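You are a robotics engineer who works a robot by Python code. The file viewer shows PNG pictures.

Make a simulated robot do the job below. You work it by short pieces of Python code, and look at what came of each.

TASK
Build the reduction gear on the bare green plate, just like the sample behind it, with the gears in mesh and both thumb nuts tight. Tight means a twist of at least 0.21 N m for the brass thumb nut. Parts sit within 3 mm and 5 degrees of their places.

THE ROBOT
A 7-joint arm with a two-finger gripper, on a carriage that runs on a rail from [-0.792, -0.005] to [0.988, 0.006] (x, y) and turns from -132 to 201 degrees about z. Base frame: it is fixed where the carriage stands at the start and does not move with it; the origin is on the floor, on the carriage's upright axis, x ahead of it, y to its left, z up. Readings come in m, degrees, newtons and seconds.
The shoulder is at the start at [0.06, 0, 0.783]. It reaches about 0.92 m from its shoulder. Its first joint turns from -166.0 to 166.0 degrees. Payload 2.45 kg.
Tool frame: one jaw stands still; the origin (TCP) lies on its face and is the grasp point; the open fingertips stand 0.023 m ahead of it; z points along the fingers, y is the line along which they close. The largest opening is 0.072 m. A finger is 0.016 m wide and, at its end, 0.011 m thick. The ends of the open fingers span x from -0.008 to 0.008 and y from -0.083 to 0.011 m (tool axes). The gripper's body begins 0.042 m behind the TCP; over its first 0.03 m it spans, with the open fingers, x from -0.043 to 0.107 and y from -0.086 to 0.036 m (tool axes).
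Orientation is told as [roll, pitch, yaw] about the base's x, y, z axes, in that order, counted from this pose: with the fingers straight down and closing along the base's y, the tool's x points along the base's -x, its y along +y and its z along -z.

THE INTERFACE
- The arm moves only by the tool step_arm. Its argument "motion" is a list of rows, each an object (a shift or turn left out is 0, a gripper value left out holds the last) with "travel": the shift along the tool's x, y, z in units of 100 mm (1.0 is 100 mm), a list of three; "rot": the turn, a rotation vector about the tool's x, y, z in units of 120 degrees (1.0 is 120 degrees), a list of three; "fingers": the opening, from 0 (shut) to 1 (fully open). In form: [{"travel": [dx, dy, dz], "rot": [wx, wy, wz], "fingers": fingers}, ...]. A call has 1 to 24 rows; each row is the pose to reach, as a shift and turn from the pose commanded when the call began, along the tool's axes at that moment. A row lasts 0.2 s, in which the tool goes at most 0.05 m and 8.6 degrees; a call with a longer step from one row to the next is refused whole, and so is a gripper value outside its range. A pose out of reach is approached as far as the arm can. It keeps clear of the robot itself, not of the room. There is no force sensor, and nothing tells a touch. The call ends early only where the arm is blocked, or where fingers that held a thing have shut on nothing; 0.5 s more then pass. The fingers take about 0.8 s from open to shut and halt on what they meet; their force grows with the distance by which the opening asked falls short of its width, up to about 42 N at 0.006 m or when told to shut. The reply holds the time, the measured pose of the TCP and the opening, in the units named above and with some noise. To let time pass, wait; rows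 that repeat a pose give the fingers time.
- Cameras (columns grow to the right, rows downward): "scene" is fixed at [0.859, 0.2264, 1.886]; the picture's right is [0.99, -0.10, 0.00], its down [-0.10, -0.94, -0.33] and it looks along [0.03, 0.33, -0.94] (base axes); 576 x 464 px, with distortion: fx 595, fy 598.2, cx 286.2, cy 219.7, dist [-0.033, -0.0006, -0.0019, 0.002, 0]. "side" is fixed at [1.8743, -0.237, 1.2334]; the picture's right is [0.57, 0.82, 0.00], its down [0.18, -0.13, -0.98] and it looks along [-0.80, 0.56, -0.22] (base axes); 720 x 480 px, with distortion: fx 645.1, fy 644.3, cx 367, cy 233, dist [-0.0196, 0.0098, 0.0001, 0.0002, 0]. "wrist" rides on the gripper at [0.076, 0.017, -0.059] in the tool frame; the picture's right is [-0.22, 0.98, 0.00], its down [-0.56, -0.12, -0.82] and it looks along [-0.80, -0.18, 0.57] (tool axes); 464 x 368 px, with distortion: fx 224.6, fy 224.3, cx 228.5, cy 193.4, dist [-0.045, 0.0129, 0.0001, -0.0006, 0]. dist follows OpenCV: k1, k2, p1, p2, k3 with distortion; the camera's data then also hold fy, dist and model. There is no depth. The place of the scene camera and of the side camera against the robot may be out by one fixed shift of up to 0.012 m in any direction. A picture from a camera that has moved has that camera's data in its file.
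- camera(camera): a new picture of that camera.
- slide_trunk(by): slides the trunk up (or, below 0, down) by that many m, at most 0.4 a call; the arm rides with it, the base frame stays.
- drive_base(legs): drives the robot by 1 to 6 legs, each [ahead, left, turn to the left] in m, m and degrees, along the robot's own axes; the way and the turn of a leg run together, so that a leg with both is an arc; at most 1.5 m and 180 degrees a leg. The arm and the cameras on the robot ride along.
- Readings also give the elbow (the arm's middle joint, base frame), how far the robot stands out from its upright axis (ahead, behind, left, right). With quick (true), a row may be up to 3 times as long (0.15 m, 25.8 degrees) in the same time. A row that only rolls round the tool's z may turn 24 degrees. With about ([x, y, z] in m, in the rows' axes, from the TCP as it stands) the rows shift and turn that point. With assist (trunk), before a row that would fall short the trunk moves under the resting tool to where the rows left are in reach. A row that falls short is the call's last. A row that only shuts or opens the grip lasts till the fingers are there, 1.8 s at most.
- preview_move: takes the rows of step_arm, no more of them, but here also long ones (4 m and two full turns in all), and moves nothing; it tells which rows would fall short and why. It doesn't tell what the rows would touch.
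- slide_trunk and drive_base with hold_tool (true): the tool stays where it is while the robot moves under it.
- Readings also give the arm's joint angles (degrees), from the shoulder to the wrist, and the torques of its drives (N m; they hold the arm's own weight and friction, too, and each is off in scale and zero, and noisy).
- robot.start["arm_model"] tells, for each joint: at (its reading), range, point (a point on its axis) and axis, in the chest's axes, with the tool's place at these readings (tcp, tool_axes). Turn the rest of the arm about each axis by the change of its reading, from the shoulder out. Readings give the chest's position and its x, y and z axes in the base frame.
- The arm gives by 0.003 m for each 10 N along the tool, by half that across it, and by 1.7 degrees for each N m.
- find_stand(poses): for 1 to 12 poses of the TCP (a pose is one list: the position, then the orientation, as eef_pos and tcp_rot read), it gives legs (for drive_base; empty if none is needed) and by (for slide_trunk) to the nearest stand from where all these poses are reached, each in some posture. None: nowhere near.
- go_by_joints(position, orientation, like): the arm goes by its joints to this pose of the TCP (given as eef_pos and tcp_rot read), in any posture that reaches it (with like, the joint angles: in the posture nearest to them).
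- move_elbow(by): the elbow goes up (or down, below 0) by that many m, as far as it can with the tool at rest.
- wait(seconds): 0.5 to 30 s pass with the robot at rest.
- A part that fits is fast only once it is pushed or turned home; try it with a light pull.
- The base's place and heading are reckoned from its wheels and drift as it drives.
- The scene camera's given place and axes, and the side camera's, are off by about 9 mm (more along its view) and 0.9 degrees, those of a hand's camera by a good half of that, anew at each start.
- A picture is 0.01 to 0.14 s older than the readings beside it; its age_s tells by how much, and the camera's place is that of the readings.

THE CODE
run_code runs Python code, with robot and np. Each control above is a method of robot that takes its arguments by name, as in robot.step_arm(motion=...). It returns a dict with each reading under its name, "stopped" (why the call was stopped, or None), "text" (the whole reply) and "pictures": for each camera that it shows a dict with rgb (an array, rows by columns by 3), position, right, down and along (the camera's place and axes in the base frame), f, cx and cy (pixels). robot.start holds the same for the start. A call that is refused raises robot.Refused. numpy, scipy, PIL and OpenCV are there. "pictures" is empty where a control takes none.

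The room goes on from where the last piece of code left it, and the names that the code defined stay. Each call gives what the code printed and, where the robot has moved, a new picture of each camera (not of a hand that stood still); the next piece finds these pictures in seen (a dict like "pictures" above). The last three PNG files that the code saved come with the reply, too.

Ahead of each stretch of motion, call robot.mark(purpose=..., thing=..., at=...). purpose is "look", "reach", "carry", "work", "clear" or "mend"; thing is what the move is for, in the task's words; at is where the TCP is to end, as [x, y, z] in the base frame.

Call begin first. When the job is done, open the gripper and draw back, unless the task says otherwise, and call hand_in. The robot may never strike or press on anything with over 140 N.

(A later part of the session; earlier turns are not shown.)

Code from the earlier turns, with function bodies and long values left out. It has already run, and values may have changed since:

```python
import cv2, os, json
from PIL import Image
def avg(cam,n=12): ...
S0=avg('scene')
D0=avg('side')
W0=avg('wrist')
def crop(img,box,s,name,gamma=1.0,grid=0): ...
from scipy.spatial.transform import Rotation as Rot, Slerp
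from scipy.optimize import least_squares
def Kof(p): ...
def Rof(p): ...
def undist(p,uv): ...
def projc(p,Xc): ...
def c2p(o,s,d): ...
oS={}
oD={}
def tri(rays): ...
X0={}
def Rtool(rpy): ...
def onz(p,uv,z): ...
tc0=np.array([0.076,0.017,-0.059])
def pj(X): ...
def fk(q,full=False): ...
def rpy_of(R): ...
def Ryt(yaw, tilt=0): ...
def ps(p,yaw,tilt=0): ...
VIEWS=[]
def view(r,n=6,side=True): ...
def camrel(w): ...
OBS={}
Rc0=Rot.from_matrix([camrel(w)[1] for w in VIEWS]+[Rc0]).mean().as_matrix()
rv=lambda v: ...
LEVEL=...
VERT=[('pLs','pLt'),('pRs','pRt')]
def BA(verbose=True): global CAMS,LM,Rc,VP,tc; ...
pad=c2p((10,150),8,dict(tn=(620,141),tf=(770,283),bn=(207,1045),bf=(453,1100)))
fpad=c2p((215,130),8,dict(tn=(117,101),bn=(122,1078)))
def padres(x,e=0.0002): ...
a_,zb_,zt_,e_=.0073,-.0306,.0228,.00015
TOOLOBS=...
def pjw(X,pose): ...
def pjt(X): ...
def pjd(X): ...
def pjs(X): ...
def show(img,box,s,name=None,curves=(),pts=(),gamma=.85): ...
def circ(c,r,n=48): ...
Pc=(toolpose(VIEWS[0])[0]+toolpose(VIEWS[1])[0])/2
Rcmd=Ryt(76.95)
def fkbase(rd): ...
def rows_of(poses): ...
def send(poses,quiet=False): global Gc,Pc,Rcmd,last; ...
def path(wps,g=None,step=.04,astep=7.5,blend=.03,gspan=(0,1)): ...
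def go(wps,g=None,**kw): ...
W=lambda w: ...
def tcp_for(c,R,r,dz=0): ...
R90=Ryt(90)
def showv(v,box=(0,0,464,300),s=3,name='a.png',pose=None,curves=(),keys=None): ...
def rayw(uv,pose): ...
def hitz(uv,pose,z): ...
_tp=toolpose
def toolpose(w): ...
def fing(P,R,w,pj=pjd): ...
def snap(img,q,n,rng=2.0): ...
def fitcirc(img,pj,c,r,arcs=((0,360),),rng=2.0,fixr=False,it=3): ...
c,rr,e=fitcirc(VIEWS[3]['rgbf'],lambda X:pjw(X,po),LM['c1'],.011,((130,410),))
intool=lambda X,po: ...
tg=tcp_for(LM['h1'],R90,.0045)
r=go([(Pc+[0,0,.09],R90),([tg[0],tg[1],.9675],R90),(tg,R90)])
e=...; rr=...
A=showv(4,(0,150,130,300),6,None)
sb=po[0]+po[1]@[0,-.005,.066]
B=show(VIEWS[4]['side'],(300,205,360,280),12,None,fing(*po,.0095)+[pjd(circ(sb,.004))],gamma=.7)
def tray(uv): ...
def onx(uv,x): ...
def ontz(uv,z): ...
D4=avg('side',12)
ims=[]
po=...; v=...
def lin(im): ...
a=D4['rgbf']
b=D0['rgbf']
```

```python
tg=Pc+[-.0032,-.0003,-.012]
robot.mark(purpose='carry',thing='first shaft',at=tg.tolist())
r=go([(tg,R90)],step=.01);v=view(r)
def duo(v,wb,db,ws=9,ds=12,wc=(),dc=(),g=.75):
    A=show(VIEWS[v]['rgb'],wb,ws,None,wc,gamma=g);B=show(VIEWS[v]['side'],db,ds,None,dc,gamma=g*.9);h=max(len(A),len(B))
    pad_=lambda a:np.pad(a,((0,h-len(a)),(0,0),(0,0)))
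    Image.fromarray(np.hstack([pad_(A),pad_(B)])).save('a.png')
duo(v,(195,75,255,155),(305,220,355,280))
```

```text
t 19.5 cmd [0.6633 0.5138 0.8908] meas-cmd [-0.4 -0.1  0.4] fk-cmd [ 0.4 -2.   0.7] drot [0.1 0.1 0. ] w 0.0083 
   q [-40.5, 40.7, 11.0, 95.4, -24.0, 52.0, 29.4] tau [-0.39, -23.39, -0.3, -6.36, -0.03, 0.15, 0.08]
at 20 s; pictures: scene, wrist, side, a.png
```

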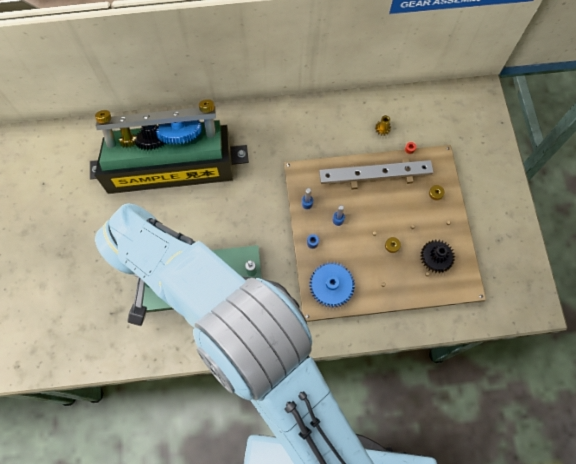

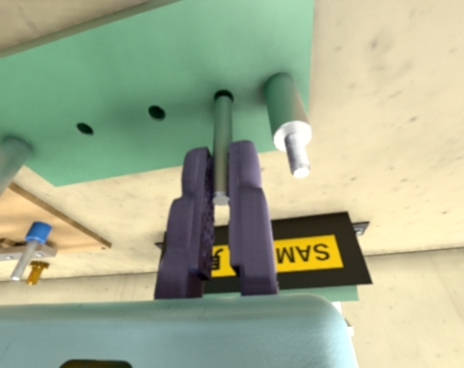

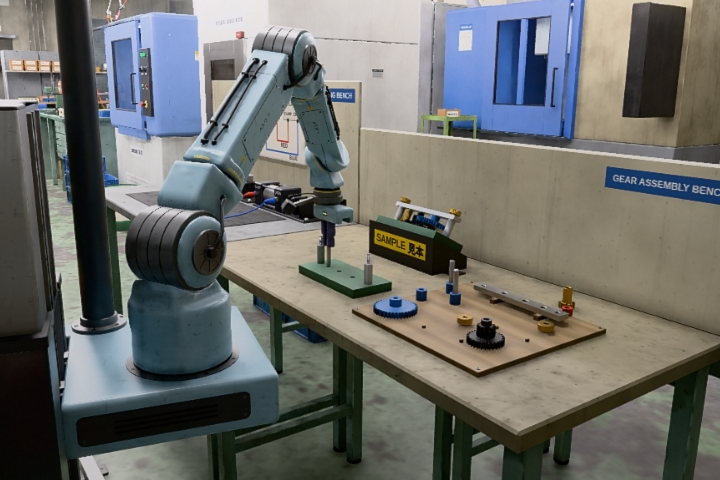

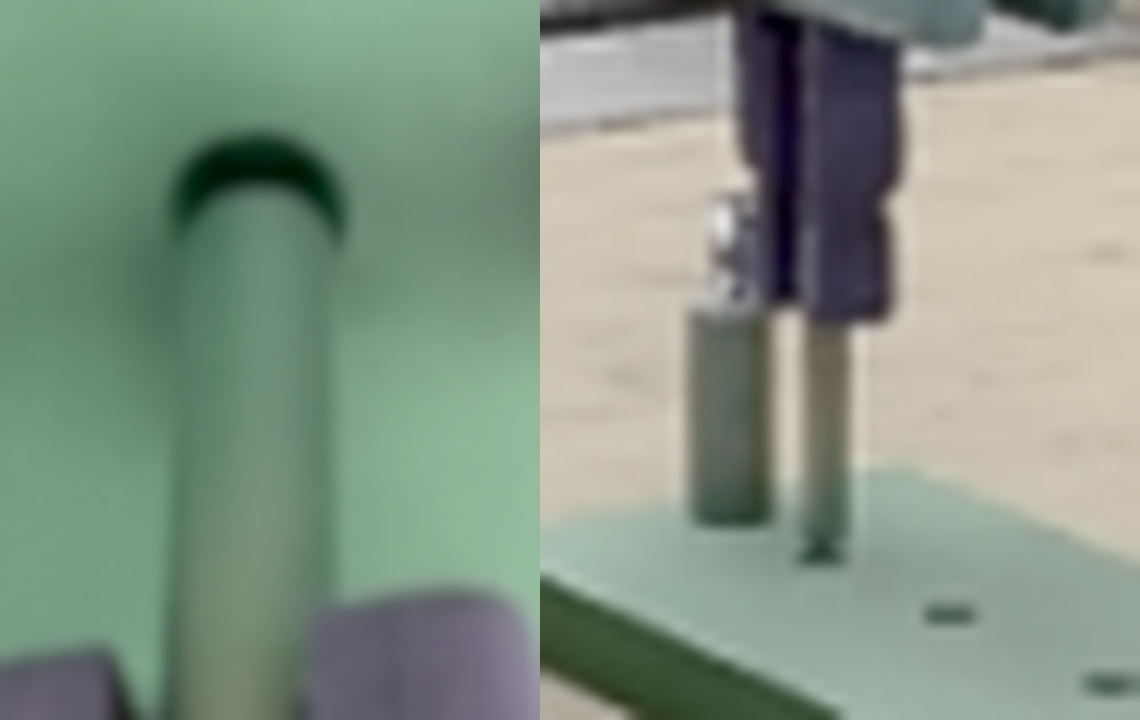

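```python
Rh=Rot.from_euler('z',76.9,degrees=True).as_matrix()
def force(r,r0):
    P,R,pts,ax=fk(r['joint angles'],True);J=np.cross(ax,P+R@[0,0,.04]-pts)
    d=np.array(r['joint torques'])-np.array(r0['joint torques']);w=1/np.array([.2,.2,.2,.2,.08,.08,.05])
    F=np.linalg.lstsq(J*w[:,None],-d*w,rcond=None)[0]
    print('   F on tool',np.round(Rh@F,1),'dtau7 %.2f'%d[6]);return Rh@F
r0=r
tg=Pc+[-.0002,-.0004,-.008]
robot.mark(purpose='work',thing='first shaft',at=(tg-[0,0,.012]).tolist())
r=go([(tg,R90)],step=.006);F=force(r,r0)
if F[2]<6:
    r=go([(Pc-[0,0,.008],R90)],step=.006);F=force(r,r0)
v=view(r);duo(v,(195,75,255,215),(305,220,355,280),ws=6)
```

```text
t 20.4 cmd [0.6631 0.5134 0.8828] meas-cmd [-1.   0.2 -0.8] fk-cmd [ 1.7 -1.   0.1] drot [-0.2  0.   0. ] w 0.0083 
   q [-40.4, 41.6, 10.9, 95.4, -23.8, 51.4, 29.5] tau [0.92, -23.43, -0.33, -7.4, -0.23, -0.16, 0.02]
   F on tool [ 0.  -2.3  0.2] dtau7 -0.06
t 21.4 cmd [0.6631 0.5134 0.8748] meas-cmd [1.1 1.  0.1] fk-cmd [ 1.4 -1.3  0.6] drot [ 0.1 -0.1 -0. ] w 0.0083 
   q [-40.6, 42.2, 10.7, 95.8, -23.7, 50.0, 30.2] tau [-0.08, -23.48, -0.43, -6.38, -0.15, 0.07, 0.03]
   F on tool [-0.3 -0.5 -0. ] dtau7 -0.05
at 21 s; pictures: scene, wrist, side, a.png
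```

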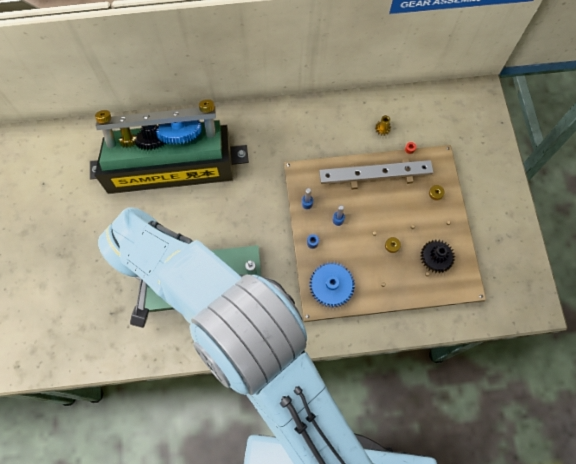

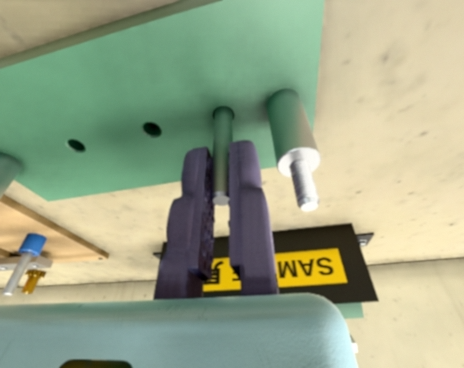

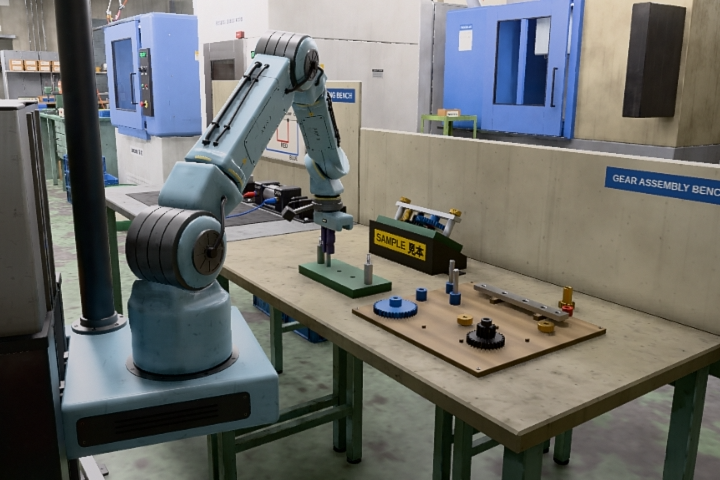

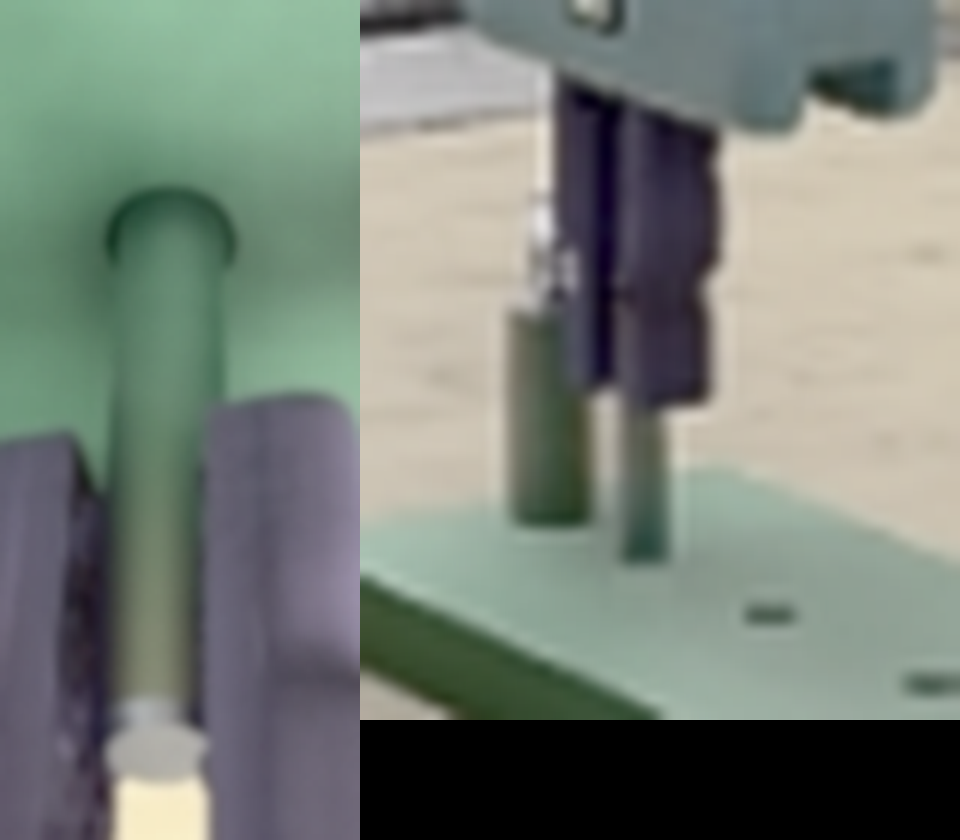

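```python
r=go([(Pc-[0,0,.006],R90)],step=.006);F=force(r,r0)
v=view(r);duo(v,(195,75,255,215),(305,220,355,280),ws=6)
def locate(v,feats,pose=None):
    """tool position from circles fitted at known landmarks"""
    po=pose or toolpose(VIEWS[v]);out={}
    for k,rr,arc in feats:
        c,rad,e=fitcirc(VIEWS[v]['rgbf'],lambda X:pjw(X,po),LM[k],rr,arc,rng=3);out[k]=pjw(c,po)[0];print(v,k,(c-LM[k])*1e3,round(rad*1e3,2),round(e,2))
    return out
for vv in (4,5,6,7): o=locate(vv,[('h2',.005,((0,360),)),('h3',.005,((0,360),)),('pLs',.009,((170,400),))])
```

```text
t 22.0 cmd [0.6631 0.5134 0.8688] meas-cmd [0.2 1.2 2.8] fk-cmd [ 0.9 -0.5  3.9] drot [-0.  -0.2 -0.1] w 0.0083 
   q [-40.8, 42.6, 10.5, 95.5, -23.8, 50.1, 30.3] tau [0.3, -18.41, -0.29, -5.31, -0.17, -0.69, 0.01]
   F on tool [ 2.  -3.4 10.5] dtau7 -0.07
4 h2 [-0.4406  0.5288  0.    ] 5.14 0.36
4 h3 [-0.4044  0.2712  0.    ] 4.73 0.17
4 pLs [-0.5155  0.5887  0.    ] 8.85 0.25
5 h2 [-0.9918 -0.8656  0.    ] 4.93 0.39
5 h3 [-1.4692 -0.8228  0.    ] 4.69 0.26
5 pLs [-0.5199 -0.6547  0.    ] 8.74 0.35
6 h2 [-0.8785 -0.3999  0.    ] 5.15 0.52
6 h3 [-1.2987 -0.4601  0.    ] 4.79 0.41
6 pLs [-0.4508 -0.4376  0.    ] 8.78 0.37
7 h2 [-0.4486 -0.7835  0.    ] 4.86 0.39
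7 h3 [-0.8046 -0.5403  0.    ] 4.74 0.3
7 pLs [-0.2709 -0.1027  0.    ] 8.77 0.43
at 22 s; pictures: scene, wrist, side, a.png
```

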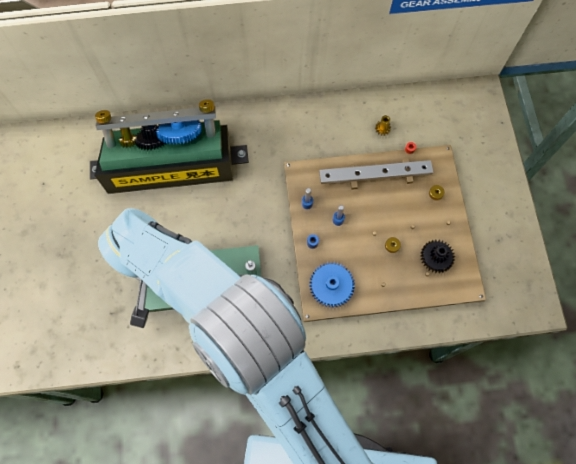

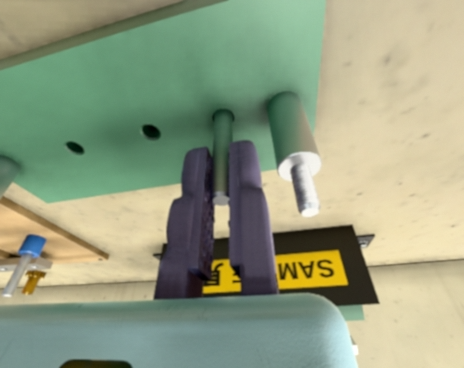

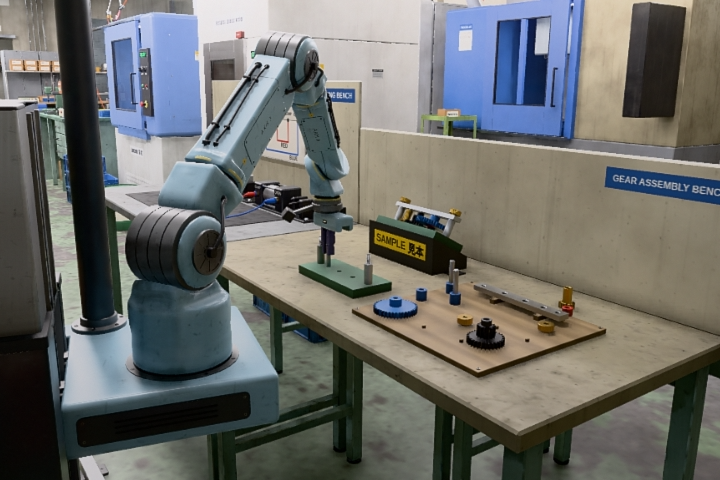

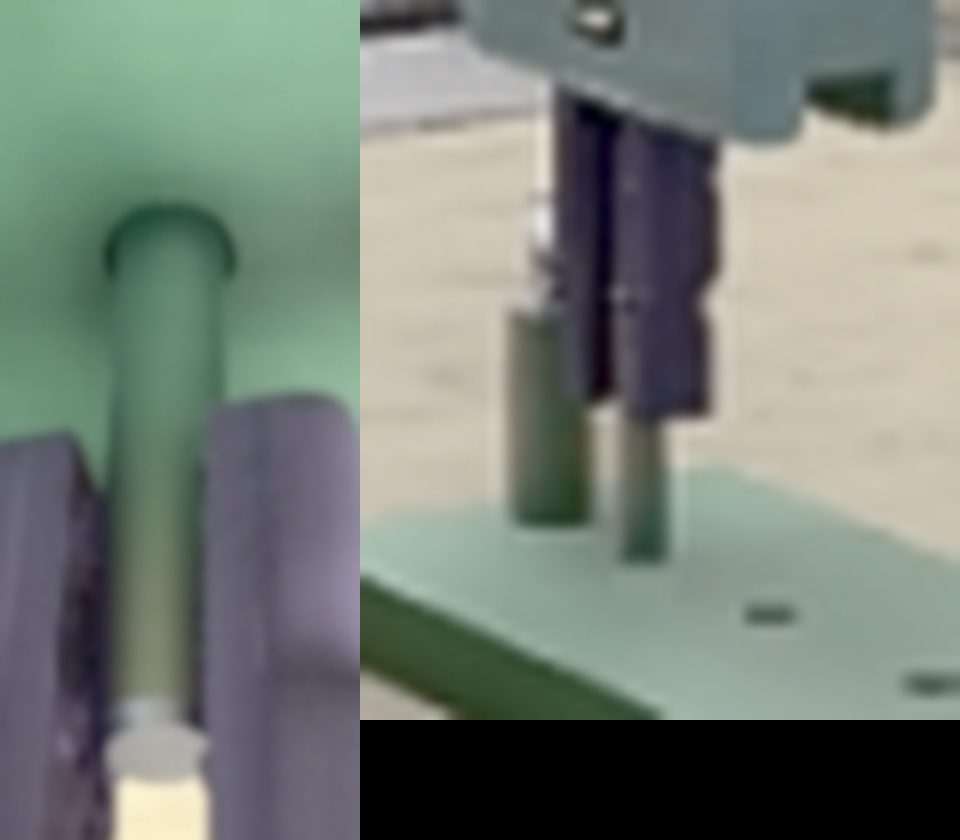

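```python
r=go([(Pc-[0,0,.004],R90)],step=.008);F=force(r,r0);v1=view(r)
r=go([([Pc[0],Pc[1],.874],R90)],step=.008);F=force(r,r0);v2=view(r)
for vv in (6,7,v1,v2):
    po=(np.array([.6631,.5136,.872]),R90);o=locate(vv,[('h2',.005,((0,360),)),('pLs',.009,((170,400),))],po)
Image.fromarray(np.hstack([show(VIEWS[v]['rgb'],(195,95,255,215),6) for v in (6,7,v1,v2)])).save('a.png')
```

```text
t 22.4 cmd [0.6631 0.5134 0.8648] meas-cmd [0.2 1.1 6.8] fk-cmd [ 0.  -1.   7.5] drot [ 0.1 -0.1 -0.1] w 0.0083 
   q [-40.9, 42.6, 10.5, 95.6, -23.8, 49.8, 30.5] tau [0.6, -14.9, -0.75, -3.19, -0.03, -0.38, 0.03]
   F on tool [ 0.9 -2.2 16.4] dtau7 -0.05
t 23.3 cmd [0.6631 0.5134 0.874 ] meas-cmd [-0.2  0.5  1.4] fk-cmd [ 1.2 -1.2  1.3] drot [0. 0. 0.] w 0.0083 
   q [-40.7, 42.2, 10.6, 95.8, -23.7, 49.9, 30.2] tau [-0.22, -23.82, -0.08, -6.3, -0.07, 0.17, 0.05]
   F on tool [-0.2  0.2 -0.8] dtau7 -0.03
6 h2 [-2.7644 -2.0294  0.    ] 4.99 0.45
6 pLs [-0.0588 -3.4238  0.    ] 8.43 0.34
7 h2 [-1.3714 -1.2826  0.    ] 4.81 0.4
7 pLs [-0.3961 -0.8604  0.    ] 8.68 0.41
8 h2 [-1.2414 -1.2594  0.    ] 4.81 0.42
8 pLs [-0.1361 -0.9522  0.    ] 8.61 0.39
9 h2 [-2.1222 -1.59    0.    ] 5.06 0.54
9 pLs [-0.1648 -2.443   0.    ] 8.56 0.36
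at 23 s; pictures: scene, wrist, side, a.png
```

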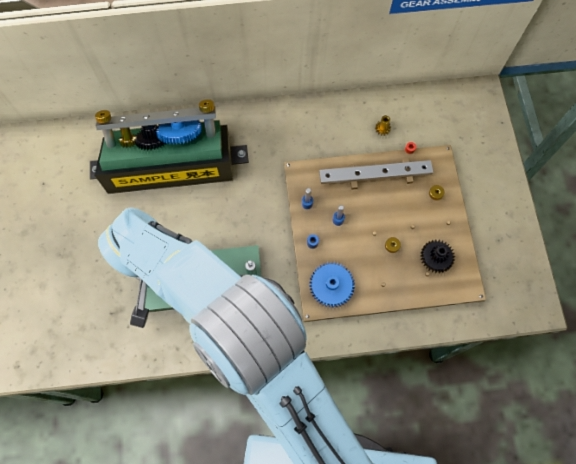

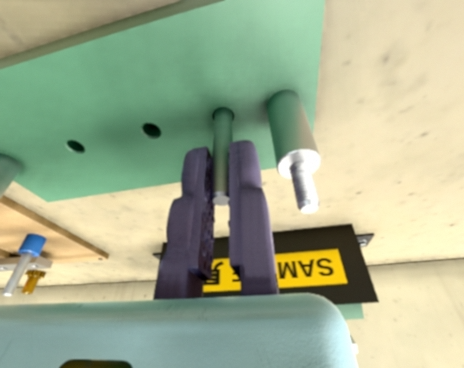

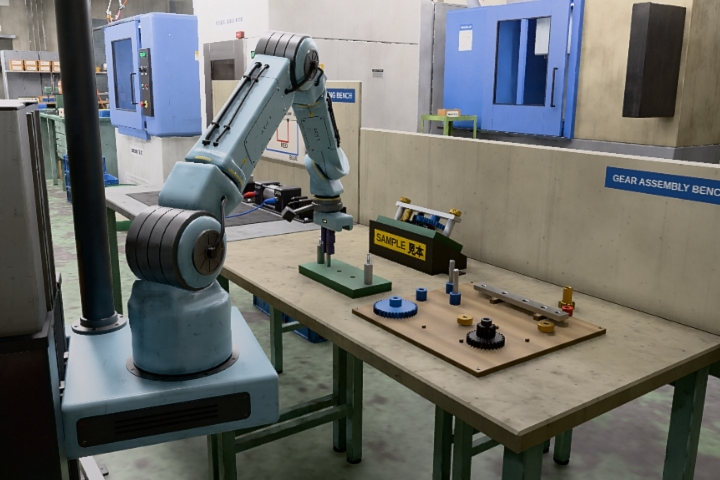

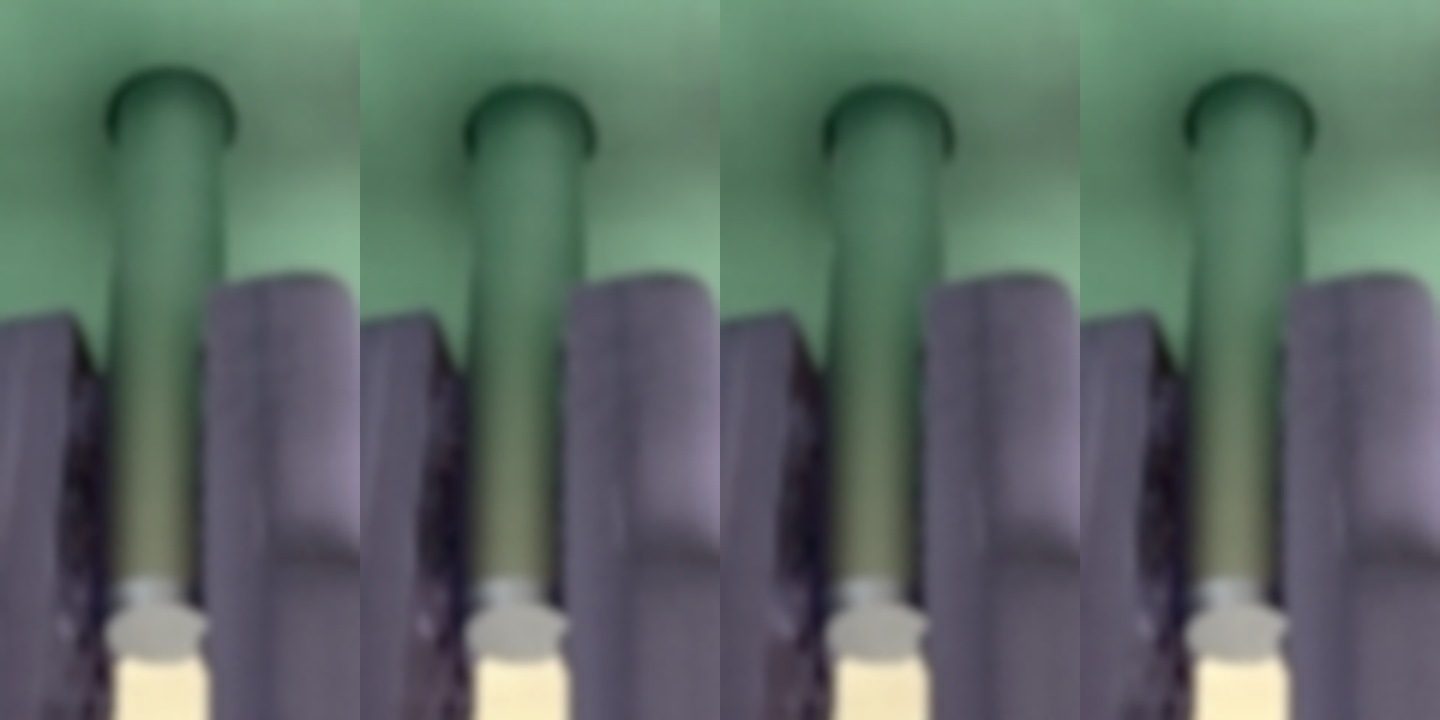

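```python
def release(wopen,up=.0,back=.0015):
    return [(Pc.copy(),Rcmd,W(wopen))]
def pathfrom(P,R,wps,**kw):
    global Pc,Rcmd
    sv=Pc,Rcmd;Pc,Rcmd=np.array(P,float),R
    try: return path(wps,**kw)
    finally: Pc,Rcmd=sv
p=np.array([.6631,.5135,.8712])
robot.mark(purpose='clear',thing='first shaft',at=p.tolist())
r=send([(p,R90,None),(p,R90,W(.02))]);v=view(r)
g2=np.array([.9940,.5993,.8775]);a=g2+[-.0025,0,0]
robot.mark(purpose='reach',thing='second shaft',at=g2.tolist())
p1=p+[-.0015,0,.001]
r=send([(p1,R90,None)]+pathfrom(p1,R90,[([p1[0],p1[1],.94],R90),([a[0],a[1],.94],R90),(a,R90)],blend=.025));v=view(r)
po=toolpose(VIEWS[v]);c,rr,e=fitcirc(VIEWS[v]['rgbf'],lambda X:pjw(X,po),LM['c2'],.0108,((130,410),),rng=3)
print(c,rr,e,'holder in tool',intool(c,po)*1e3)
po3=toolpose(VIEWS[3]);c,rr,e=fitcirc(VIEWS[3]['rgbf'],lambda X:pjw(X,po3),LM['c1'],.0108,((130,410),),rng=3);REFH=intool(c,po3);print('ref',REFH*1e3)
_=showv(v,(130,60,330,220),4)
```

```text
t 24.0 cmd [0.6631 0.5135 0.8712] meas-cmd [-0.1  1.  -0.2] fk-cmd [ 0.8 -1.   1.2] drot [0. 0. 0.] w 0.0206 
   q [-40.7, 42.5, 10.6, 95.8, -23.6, 49.5, 30.3] tau [-0.47, -23.53, -0.33, -5.77, -0.05, 0.05, 0.12]
t 27.4 cmd [0.9915 0.5993 0.8775] meas-cmd [-0.3 -1.2 -0.3] fk-cmd [-0.3 -2.5  0.1] drot [0.  0.1 0. ] w 0.0206 
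   q [-4.3, 40.7, 10.3, 98.5, -22.7, 48.4, -6.1] tau [-0.87, -22.43, -0.52, -6.09, -0.15, 0.11, 0.07]
[1.0013 0.6029 0.83  ] 0.010773357820715389 0.2994313824592044 holder in tool [-4.0161 -9.9213 47.4016]
ref [-1.866  -5.5    47.8024]
{'s2': (345, 566), 'b1': (501, 590), 'b2': (238, 618), 'c2': (352, 269), 'c3': (750, 407)}
at 27 s; pictures: scene, wrist, side, a.png
```

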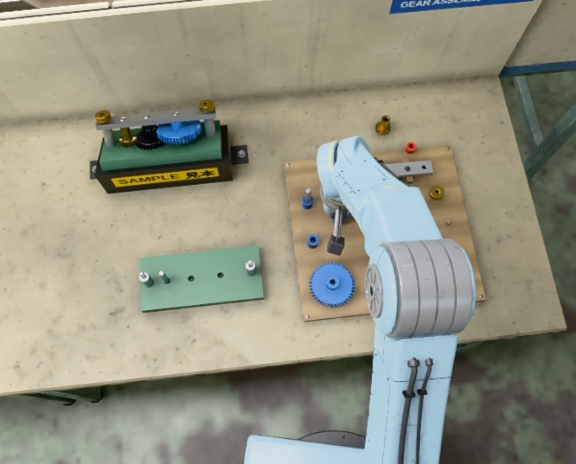

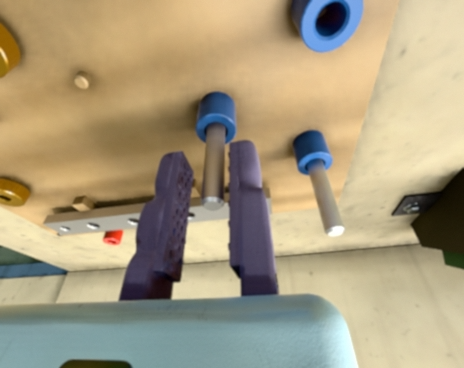

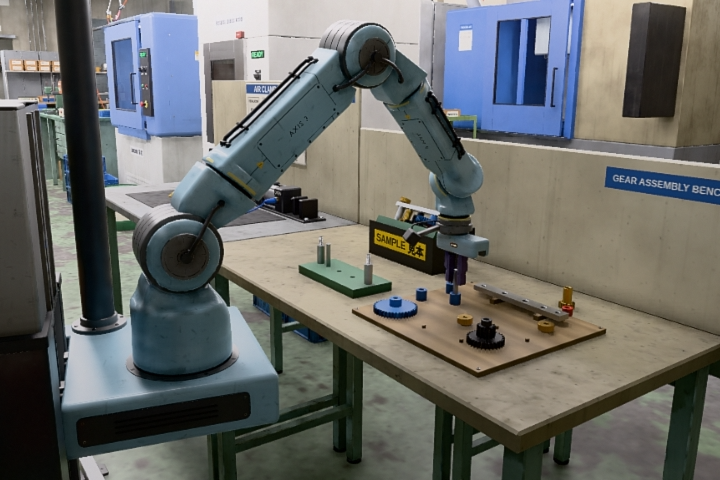

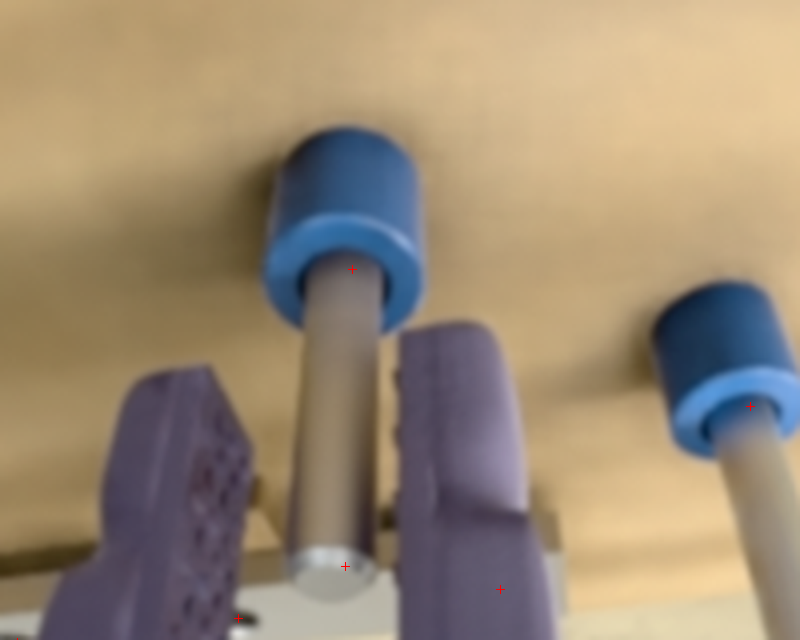

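```python
LED0=np.array([.024,-.02,-.055])
def ledfind(img,uv,win=3):
    g=img.astype(float)[...,0]
    u,v=int(round(uv[0])),int(round(uv[1]));sub=cv2.GaussianBlur(g,(0,0),1)[v-win:v+win+1,u-win:u+win+1]-cv2.GaussianBlur(g,(0,0),2.5)[v-win:v+win+1,u-win:u+win+1]
    j,i=np.unravel_index(sub.argmax(),sub.shape);u,v=u-win+i,v-win+j
    big=cv2.resize(g[v-6:v+7,u-6:u+7],None,fx=10,fy=10,interpolation=cv2.INTER_CUBIC);th=big[60:70,60:70].max()*.7
    n,lab=cv2.connectedComponents((big>th).astype(np.uint8));m=(lab==lab[65,65])*(big-th);yy,xx=np.mgrid[:130,:130]
    return np.array([(m*xx).sum()/m.sum(),(m*yy).sum()/m.sum()])/10+.05-.5+[u-6,v-6],(m>0).sum()/100
LEDOBS={}
for vv,uv in {1:(387,126),3:(420,241.5),4:(325,209),5:(324,214),6:(324,221),10:(324,222),11:(454,244)}.items():
    q,ar=ledfind(VIEWS[vv]['side'],uv);print(vv,q,ar);LEDOBS[vv]=q
def autoobs(v,feats,pose=None):
    po=pose or toolpose(VIEWS[v]);OBS.setdefault(v,{})
    for k,rr,arc in feats:
        c,rad,e=fitcirc(VIEWS[v]['rgbf'],lambda X:pjw(X,po),LM[k],rr,arc,rng=3,it=4);OBS[v][k]=pjw(c,po)[0]
        print(v,k,np.round((c-LM[k])[:2]*1e3,1),round(rad*1e3,2),round(e,2),end=' | ')
    print()
FULL=((0,360),)
autoobs(11,[('c1',.0108,((0,200),)),('c2',.0108,((130,410),)),('c3',.0108,((170,440),))],(toolpose(VIEWS[11])[0]-[.0015,.0015,0],toolpose(VIEWS[11])[1]))
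A=showv(11,(0,0,464,260),3,'a.png');B=showv(10,(0,0,464,320),3,'b.png')
```

```text
1 [386.8495 126.3411] 3.9
3 [421.1938 241.8474] 2.12
4 [325.7212 209.0818] 1.41
5 [324.3872 213.2131] 3.21
6 [323.531  220.0477] 2.26
10 [324.8928 221.7714] 2.7
11 [454.3047 245.0695] 2.45
11 c1 [-0.2  0.9] 10.86 0.38 | 11 c2 [0.3 0.3] 10.77 0.35 | 11 c3 [-0.   0.6] 10.93 0.22 | 
{'s1': (1190, 241), 's2': (649, 605), 's3': (1018, 690), 'red': (338, 724), 'b1': (766, 622), 'b2': (569, 644), 'b3': (403, 662), 'b4': (281, 676), 'b5': (196, 684), 'nut2': (14, 592), 'tBL': (999, 608), 'tBR': (178, 703), 'peg4': (246, 234), 'bolt': (1240, 623), 'c1': (1008, 38), 'c2': (654, 382), 'c3': (952, 485)}
{'h1': (670, 359), 'h2': (450, 403), 'h3': (219, 450), 'pLs': (898, 509), 'pLt': (931, 649), 'BL': (933, 498), 'BR': (138, 616), 's3': (13, 895), 'pin': (76, 886), 'b1': (98, 806), 'b2': (2, 813), 'tBL': (298, 784), 'bolt': (494, 788), 'c3': (80, 767)}
at 27 s; pictures: a.png, b.png
```

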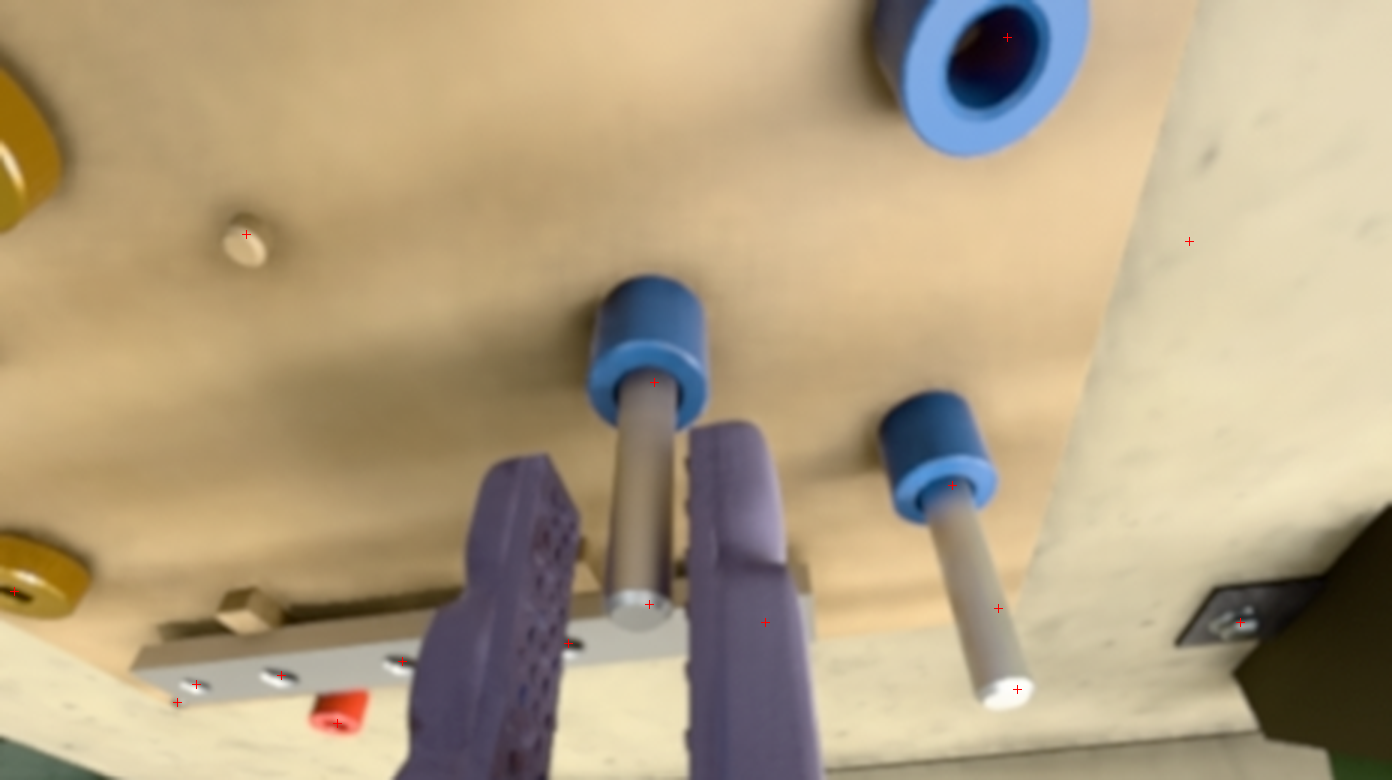

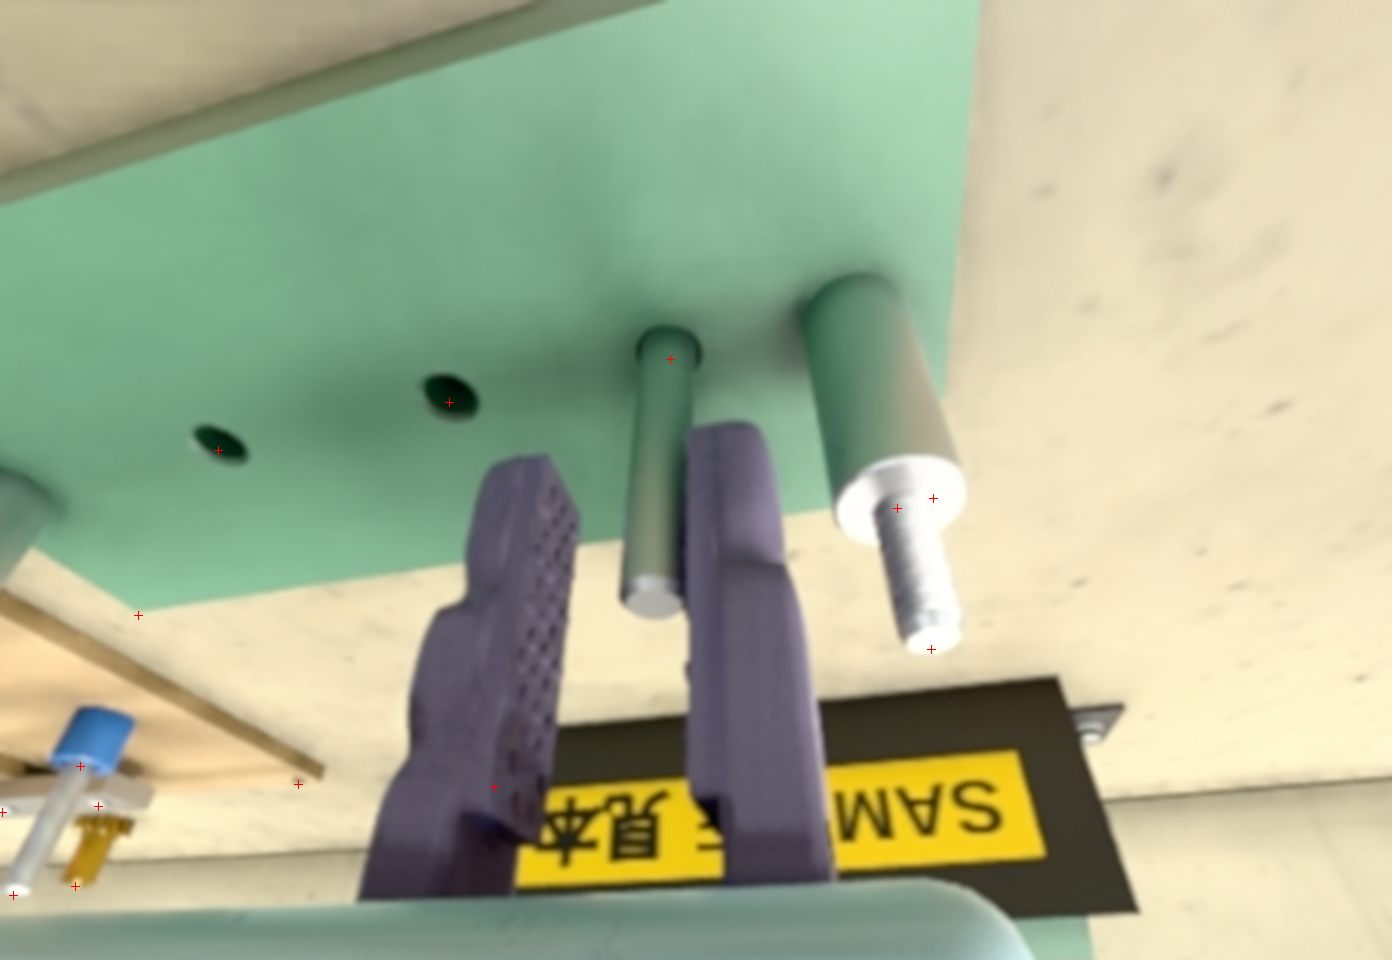

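```python
OBS[11].update(c2p((0,0),3,dict(s2=(638,612),s3=(1006,695),b4=(279,678),b5=(194,687),red=(336,724),peg4=(244,245),nut2=(12,594),bolt=(1234,626))))
OBS[10]=c2p((0,0),3,dict(h1=(668,354),h2=(450,398),h3=(219,446),pLs=(900,501),pLt=(934,640),BR=(137,611),s3=(16,892),pin=(78,882),tBL=(299,780),c3=(82,763)))
OBS[4].update(c2p((0,150),6,dict(s3=(137,716),pin=(211,770),tBL=(643,550),c3=(250,489))))
autoobs(4,[('pLs',.009,((170,400),))],VP[4]);autoobs(2,[('c1',.0108,((130,410),)),('c2',.0108,((100,380),))],VP[2])
p10=(toolpose(VIEWS[10])[0]+[0,.001,.0005],toolpose(VIEWS[10])[1]);autoobs(10,[('pLs',.009,((170,400),))],p10)
SP=.001;SR=.002;LINE=[['pLs','h1','h2','h3','pRs']]
def BA(verbose=True):
    global LM,tc,Rc,CAMS,VP
    names=list(X0);vs=sorted(OBS);n=len(names);ix={k:i for i,k in enumerate(names)}
    tp={v:VIEWS[v].get('pose') or toolpose(VIEWS[v]) for v in vs}
    RS,RD=Rof(S0),Rof(D0)
    def unpack(x):
        cams={'scene':(S0['position']+x[0:3],rv(x[3:6])@RS),'side':(D0['position']+x[6:9],rv(x[9:12])@RD)}
        t=tc0+x[12:15];R=rv(x[15:18])@Rc0;L=x[21:21+3*n].reshape(-1,3);d=x[21+3*n:].reshape(-1,6)
        Rs=Rot.from_rotvec(d[:,3:]).as_matrix()
        vp={v:(tp[v][0]+d[j,:3],Rs[j]@tp[v][1]) for j,v in enumerate(vs)}
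        return cams,t,R,L,d,vp
    def res(x,rep=False):
        cams,t,R,L,d,vp=unpack(x);out=[]
        def add(tag,p,C,Rm,o,s):
            ks=list(o);e=projc(p,(L[[ix[k] for k in ks]]-C)@Rm)-np.array([o[k] for k in ks]);out.append(e.ravel()/s)
            if rep: print(tag,'rms %.2f'%np.sqrt((e**2).mean()),{k:np.round(a,1).tolist() for k,a in zip(ks,e) if np.abs(a).max()>0.6})
        add('scene',S0,*cams['scene'],oS,.2);add('side',D0,*cams['side'],oD,.2)
        for v in vs: add(v,W0,vp[v][0]+vp[v][1]@t,vp[v][1]@R,OBS[v],.3)
        out+=[x[0:3]/.04,x[3:6]/.03,x[6:9]/.04,x[9:12]/.03,x[12:15]/.004,x[15:18]/.008,x[18:21]/.02,d[:,:3].ravel()/SP,d[:,3:].ravel()/SR]
        for g in LEVEL:
            z=L[[ix[k] for k in g],2];out.append((z-z.mean())/.0001)
        for a,b in VERT: out.append((L[ix[a],:2]-L[ix[b],:2])/.0001)
        for g in LINE:
            Q=L[[ix[k] for k in g],:2];u=Q[-1]-Q[0];u=u/np.linalg.norm(u);out.append(((Q-Q[0])@[-u[1],u[0]])/.0001)
        for v,uv in LEDOBS.items():
            if v in vp:
                e=projc(D0,(vp[v][0]+vp[v][1]@(LED0+x[18:21])-cams['side'][0])@cams['side'][1])[0]-uv;out.append(e/.5)
        for X,uv,s in TOOLOBS:
            e=(projc(W0,(np.array(X)-t)@R)[0]-uv);out.append(e/s)
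            if rep and np.abs(e).max()>.6: print('tool',X,e)
        return np.concatenate(out)
    x=np.r_[np.zeros(21),np.array([X0[k] for k in names]).ravel(),np.zeros(6*len(vs))]
    s=least_squares(res,x,x_scale=.001,method='lm');s=least_squares(res,s.x,x_scale=.001,loss='soft_l1',f_scale=2,max_nfev=10)
    CAMS,tc,Rc,L,d,VP=unpack(s.x);LM={k:L[ix[k]].copy() for k in names}
    sd=np.sqrt(np.diag(np.linalg.inv(s.jac.T@s.jac)))
    if verbose: res(s.x,True)
    print('tc',tc*1000,'+-',sd[12:15]*1000,'rot',np.degrees(s.x[15:18]),'+-',np.degrees(sd[15:18]))
    return s
s=BA()
for k in ['s1','c1','s2','c2','s3','c3','h1','h2','h3','pLs','pRs','pLt','tBL']: print(k,LM[k])
for v in VP: print(v,'vis-cmd',np.round((VP[v][0]-VIEWS[v]['rd'].get('Pc',toolpose(VIEWS[v])[0]))*1e3,2),'vis-read',np.round((VP[v][0]-_tp(VIEWS[v])[0])*1e3,2),'vis-fk',np.round((VP[v][0]-fkbase(VIEWS[v]['rd'])[0])*1e3,2),rpy_of(VP[v][1]))
print(intool(LM['c1'],VP[3])*1e3,intool(LM['h1'],VP[10])*1e3,intool(LM['c2'],VP[11])*1e3,intool(LM['s2'],VP[11])*1e3)
```

```text
4 pLs [-0.2  0.3] 8.83 0.25 | 
2 c1 [0.1 0.9] 10.96 0.33 | 2 c2 [-0.1  0.3] 10.89 0.34 | 
10 pLs [-0.5  0.2] 8.74 0.38 | 
scene rms 0.17 {'BR': [-0.7, -0.0]}
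side rms 0.14 {}
1 rms 0.26 {'tBL': [-0.0, -0.6], 'peg4': [0.7, 0.1], 'c1': [0.1, 0.7]}
2 rms 0.18 {}
3 rms 0.30 {}
4 rms 0.27 {'BR': [-0.1, -0.6]}
10 rms 0.21 {}
11 rms 0.15 {}
tool (0.0073, 0.00015, -0.0306) [0.0206 0.6199]
tc [ 72.2804  14.0917 -51.6976] +- [0.3084 0.2345 0.2274] rot [-0.2945  0.2768 -0.0882] +- [0.0736 0.1003 0.1399]
s1 [0.9449 0.5613 0.8777]
c1 [0.9452 0.5619 0.8295]
s2 [0.9999 0.6017 0.8777]
c2 [1.0003 0.6021 0.8294]
s3 [0.9446 0.6419 0.8777]
c3 [0.9446 0.6418 0.8294]
h1 [0.6685 0.5155 0.8182]
h2 [0.7128 0.5157 0.8182]
h3 [0.7672 0.5158 0.8182]
pLs [0.6354 0.5154 0.8613]
pRs [0.8257 0.516  0.8612]
pLt [0.6355 0.5154 0.8832]
tBL [0.9174 0.7288 0.8093]
1 vis-cmd [-0.83 -0.4   1.23] vis-read [-0.83 -0.4   1.23] vis-fk [-1.3   1.18  0.67] [ 0.0861 -0.0121 76.922 ]
2 vis-cmd [ 0.45  1.88 -0.41] vis-read [ 0.46  0.56 -0.93] vis-fk [-0.06  1.76 -0.76] [ 0.0538 -0.0148 90.0134]
3 vis-cmd [0.25 0.25 0.49] vis-read [ 0.32 -0.6  -0.77] vis-fk [-0.67  1.49 -0.39] [ 0.1256 -0.1331 89.9885]
4 vis-cmd [ 0.12 -0.48 -0.49] vis-read [ 0.26 -0.04 -0.84] vis-fk [-1.05  2.06 -0.22] [ 0.077  -0.1373 89.9462]
10 vis-cmd [0.32 0.63 0.54] vis-read [-0.03  0.13 -0.02] vis-fk [-0.45  1.64 -0.68] [ 0.0351 -0.1586 89.9748]
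11 vis-cmd [-1.13 -1.39 -0.47] vis-read [-0.76  0.3  -0.02] vis-fk [-0.83  1.08 -0.58] [ 0.029   0.0034 90.0759]
[-2.4685 -5.5338 48.514 ] [-1.2206 -5.1517 53.5008] [-4.1361 -9.924  47.5848] [-3.7661 -9.4984 -0.6903]
at 27 s; pictures: none, as the robot has not moved
```

```python
a_,zb_,zt_,e_=.0075,-.0319,.0228,.0011
TOOLOBS=[((a_,-.072-e_,zt_),pad['tn'],.6),((-a_,-.072-e_,zt_),pad['tf'],.6),((-a_,-.072-e_,zb_),pad['bf'],1.2),((a_,e_,zt_),fpad['tn'],.6),((a_,e_,zb_),fpad['bn'],1.2)]
s=BA(False)
FKO=np.mean([VP[v][0]-fkbase(VIEWS[v]['rd'])[0] for v in VP if v>1],0);print('FKO',FKO*1e3)
print(intool(LM['c1'],VP[3])*1e3,intool(LM['h1'],VP[10])*1e3,intool(LM['c2'],VP[11])*1e3,intool(LM['s2'],VP[11])*1e3)
def est(w):
    P,R=_tp(w);Pf,Rf=fkbase(w['rd'])
    return .7*(Pf+FKO)+.3*P,R
for k in ['h1','h2','h3','c2','c3']: print(k,LM[k])
HS=np.array([0,-.0042,0])
g=LM['c2']-R90@HS;d=g-VP[11][0];d[2]=0;print('shift',d*1e3)
assert np.linalg.norm(d)<.007
tg=Pc+d
robot.mark(purpose='reach',thing='second shaft',at=tg.tolist())
r=send([(tg,R90,None),(tg,R90,0)]);v=view(r);vg=v
po=est(VIEWS[v]);c,rr,e=fitcirc(VIEWS[v]['rgbf'],lambda X:pjw(X,po),LM['c2'],.0108,((130,410),),rng=3);print('holder in tool',intool(c,po)*1e3,po[0])
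tg=LM['h2']-R90@HS;tg[2]=.894
robot.mark(purpose='carry',thing='second shaft',at=tg.tolist())
r=go([(Pc+[0,0,.095],R90),([tg[0],tg[1],.9725],R90),(tg,R90)],blend=.02);v=view(r);r0=r
po=est(VIEWS[v]);print('hole in tool',intool(LM['h2'],po)*1e3)
duo(v,(195,70,255,215),(310,220,360,280),ws=6,wc=[pjw(circ(LM['h2'],.0052),po),pjt(circ(HS+[0,0,.069],.004))])
```

```text
tc [ 74.1473  15.3974 -53.5687] +- [0.3968 0.3074 0.3033] rot [-0.2782  0.2714 -0.0879] +- [0.0777 0.1028 0.1574]
FKO [-0.6661  1.6543 -0.5187]
[-0.5865 -4.2497 46.5942] [ 0.6643 -3.8705 51.5783] [-2.2663 -8.6437 45.6818] [-1.8955 -8.2041 -2.5828]
h1 [0.6672 0.5137 0.8202]
h2 [0.7115 0.5138 0.8202]
h3 [0.7659 0.514  0.8202]
c2 [0.9989 0.6002 0.8314]
c3 [0.9433 0.64   0.8314]
shift [4.4124 2.2726 0.    ]
t 28.3 cmd [0.9959 0.6016 0.8775] meas-cmd [-1.3 -0.2  1.6] fk-cmd [ 0.2 -3.   1.2] drot [0. 0. 0.] w 0.0084 
   q [-3.9, 40.8, 10.2, 98.0, -22.8, 48.9, -6.7] tau [-0.65, -23.45, -0.23, -6.1, -0.04, 0.03, 0.09]
holder in tool [-0.6172 -4.3167 47.1154] [0.9952 0.6004 0.8785]
t 31.4 cmd [0.7073 0.5138 0.894 ] meas-cmd [-0.3 -0.1  1. ] fk-cmd [ 0.1 -3.2  1.9] drot [0. 0. 0.] w 0.0084 
   q [-34.7, 37.9, 13.3, 100.8, -25.1, 49.6, 28.0] tau [-0.36, -22.21, -0.17, -6.11, -0.07, 0.24, 0.08]
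hole in tool [-1.2485 -4.7281 75.2558]
at 31 s; pictures: scene, wrist, side, a.png
```

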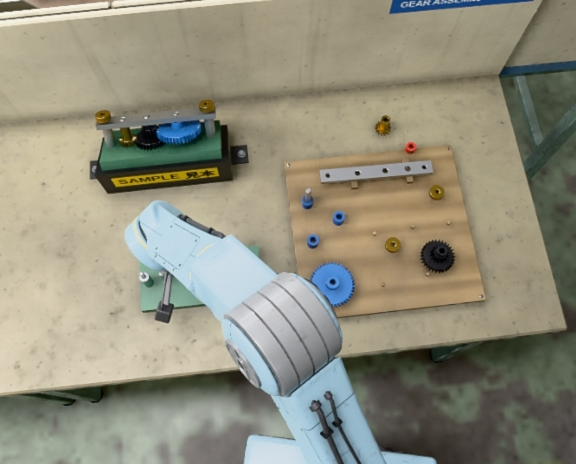

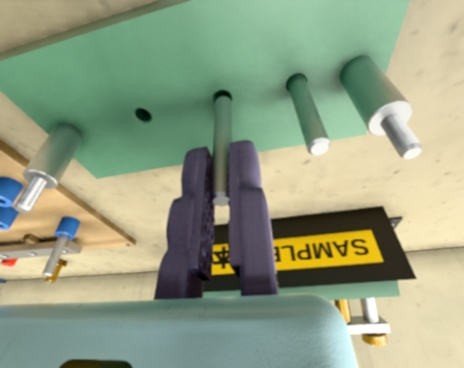

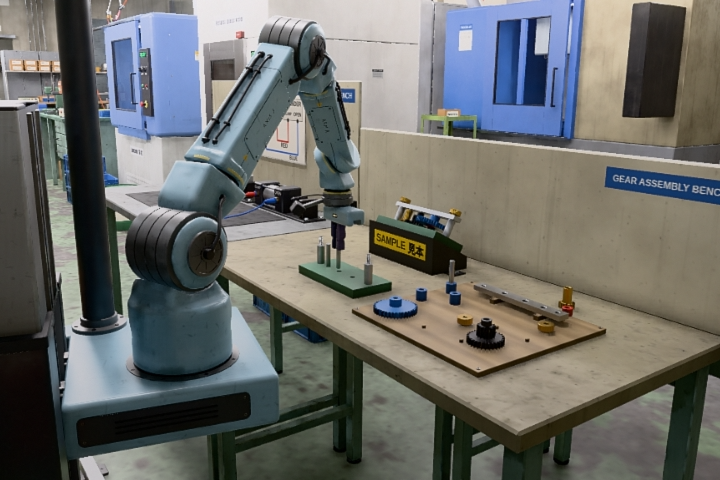

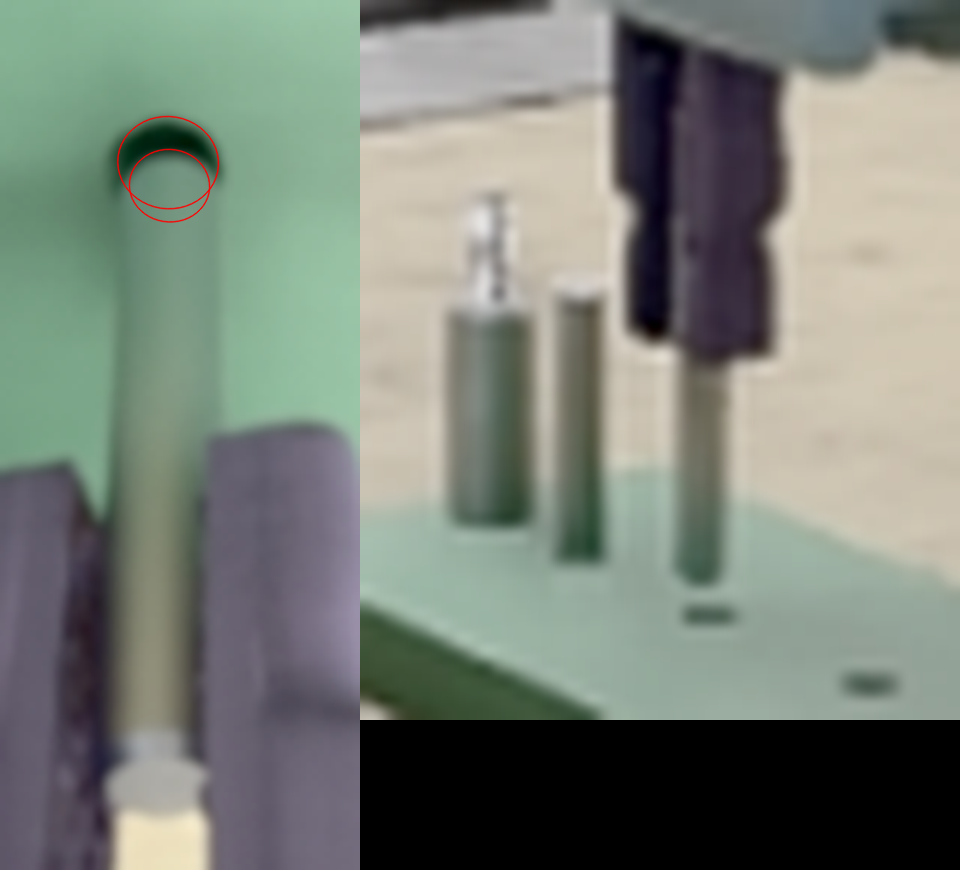

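```python
p=Pc+[.0006,.0012,-.003]
robot.mark(purpose='work',thing='second shaft',at=[p[0],p[1],.870])
r=go([(p,R90),([p[0],p[1],.882],R90)],step=.006,blend=.002);F=force(r,r0)
if F[2]<5:
    r=go([([p[0],p[1],.8695],R90)],step=.008);F=force(r,r0)
v=view(r);duo(v,(195,75,255,215),(310,220,360,280),ws=5)
```

```text
t 32.4 cmd [0.7079 0.515  0.882 ] meas-cmd [-1.2 -0.8  0.4] fk-cmd [-0.1 -2.7  2.3] drot [-0.1 -0.1  0. ] w 0.0084 
   q [-34.8, 39.2, 13.0, 100.7, -25.0, 48.5, 28.4] tau [0.59, -22.06, 0.03, -6.46, -0.16, -0.35, 0.03]
   F on tool [ 0.7 -2.3  1.2] dtau7 -0.05
t 33.2 cmd [0.7079 0.515  0.8695] meas-cmd [ 0.2 -0.8  4.8] fk-cmd [-0.2 -2.6  3.9] drot [-0.2  0.  -0.1] w 0.0084 
   q [-34.9, 40.3, 12.8, 100.9, -24.8, 47.1, 29.0] tau [1.29, -19.24, -0.88, -6.51, -0.44, -0.9, -0.01]
   F on tool [ 1.1 -5.6  7.6] dtau7 -0.09
at 33 s; pictures: scene, wrist, side, a.png
```

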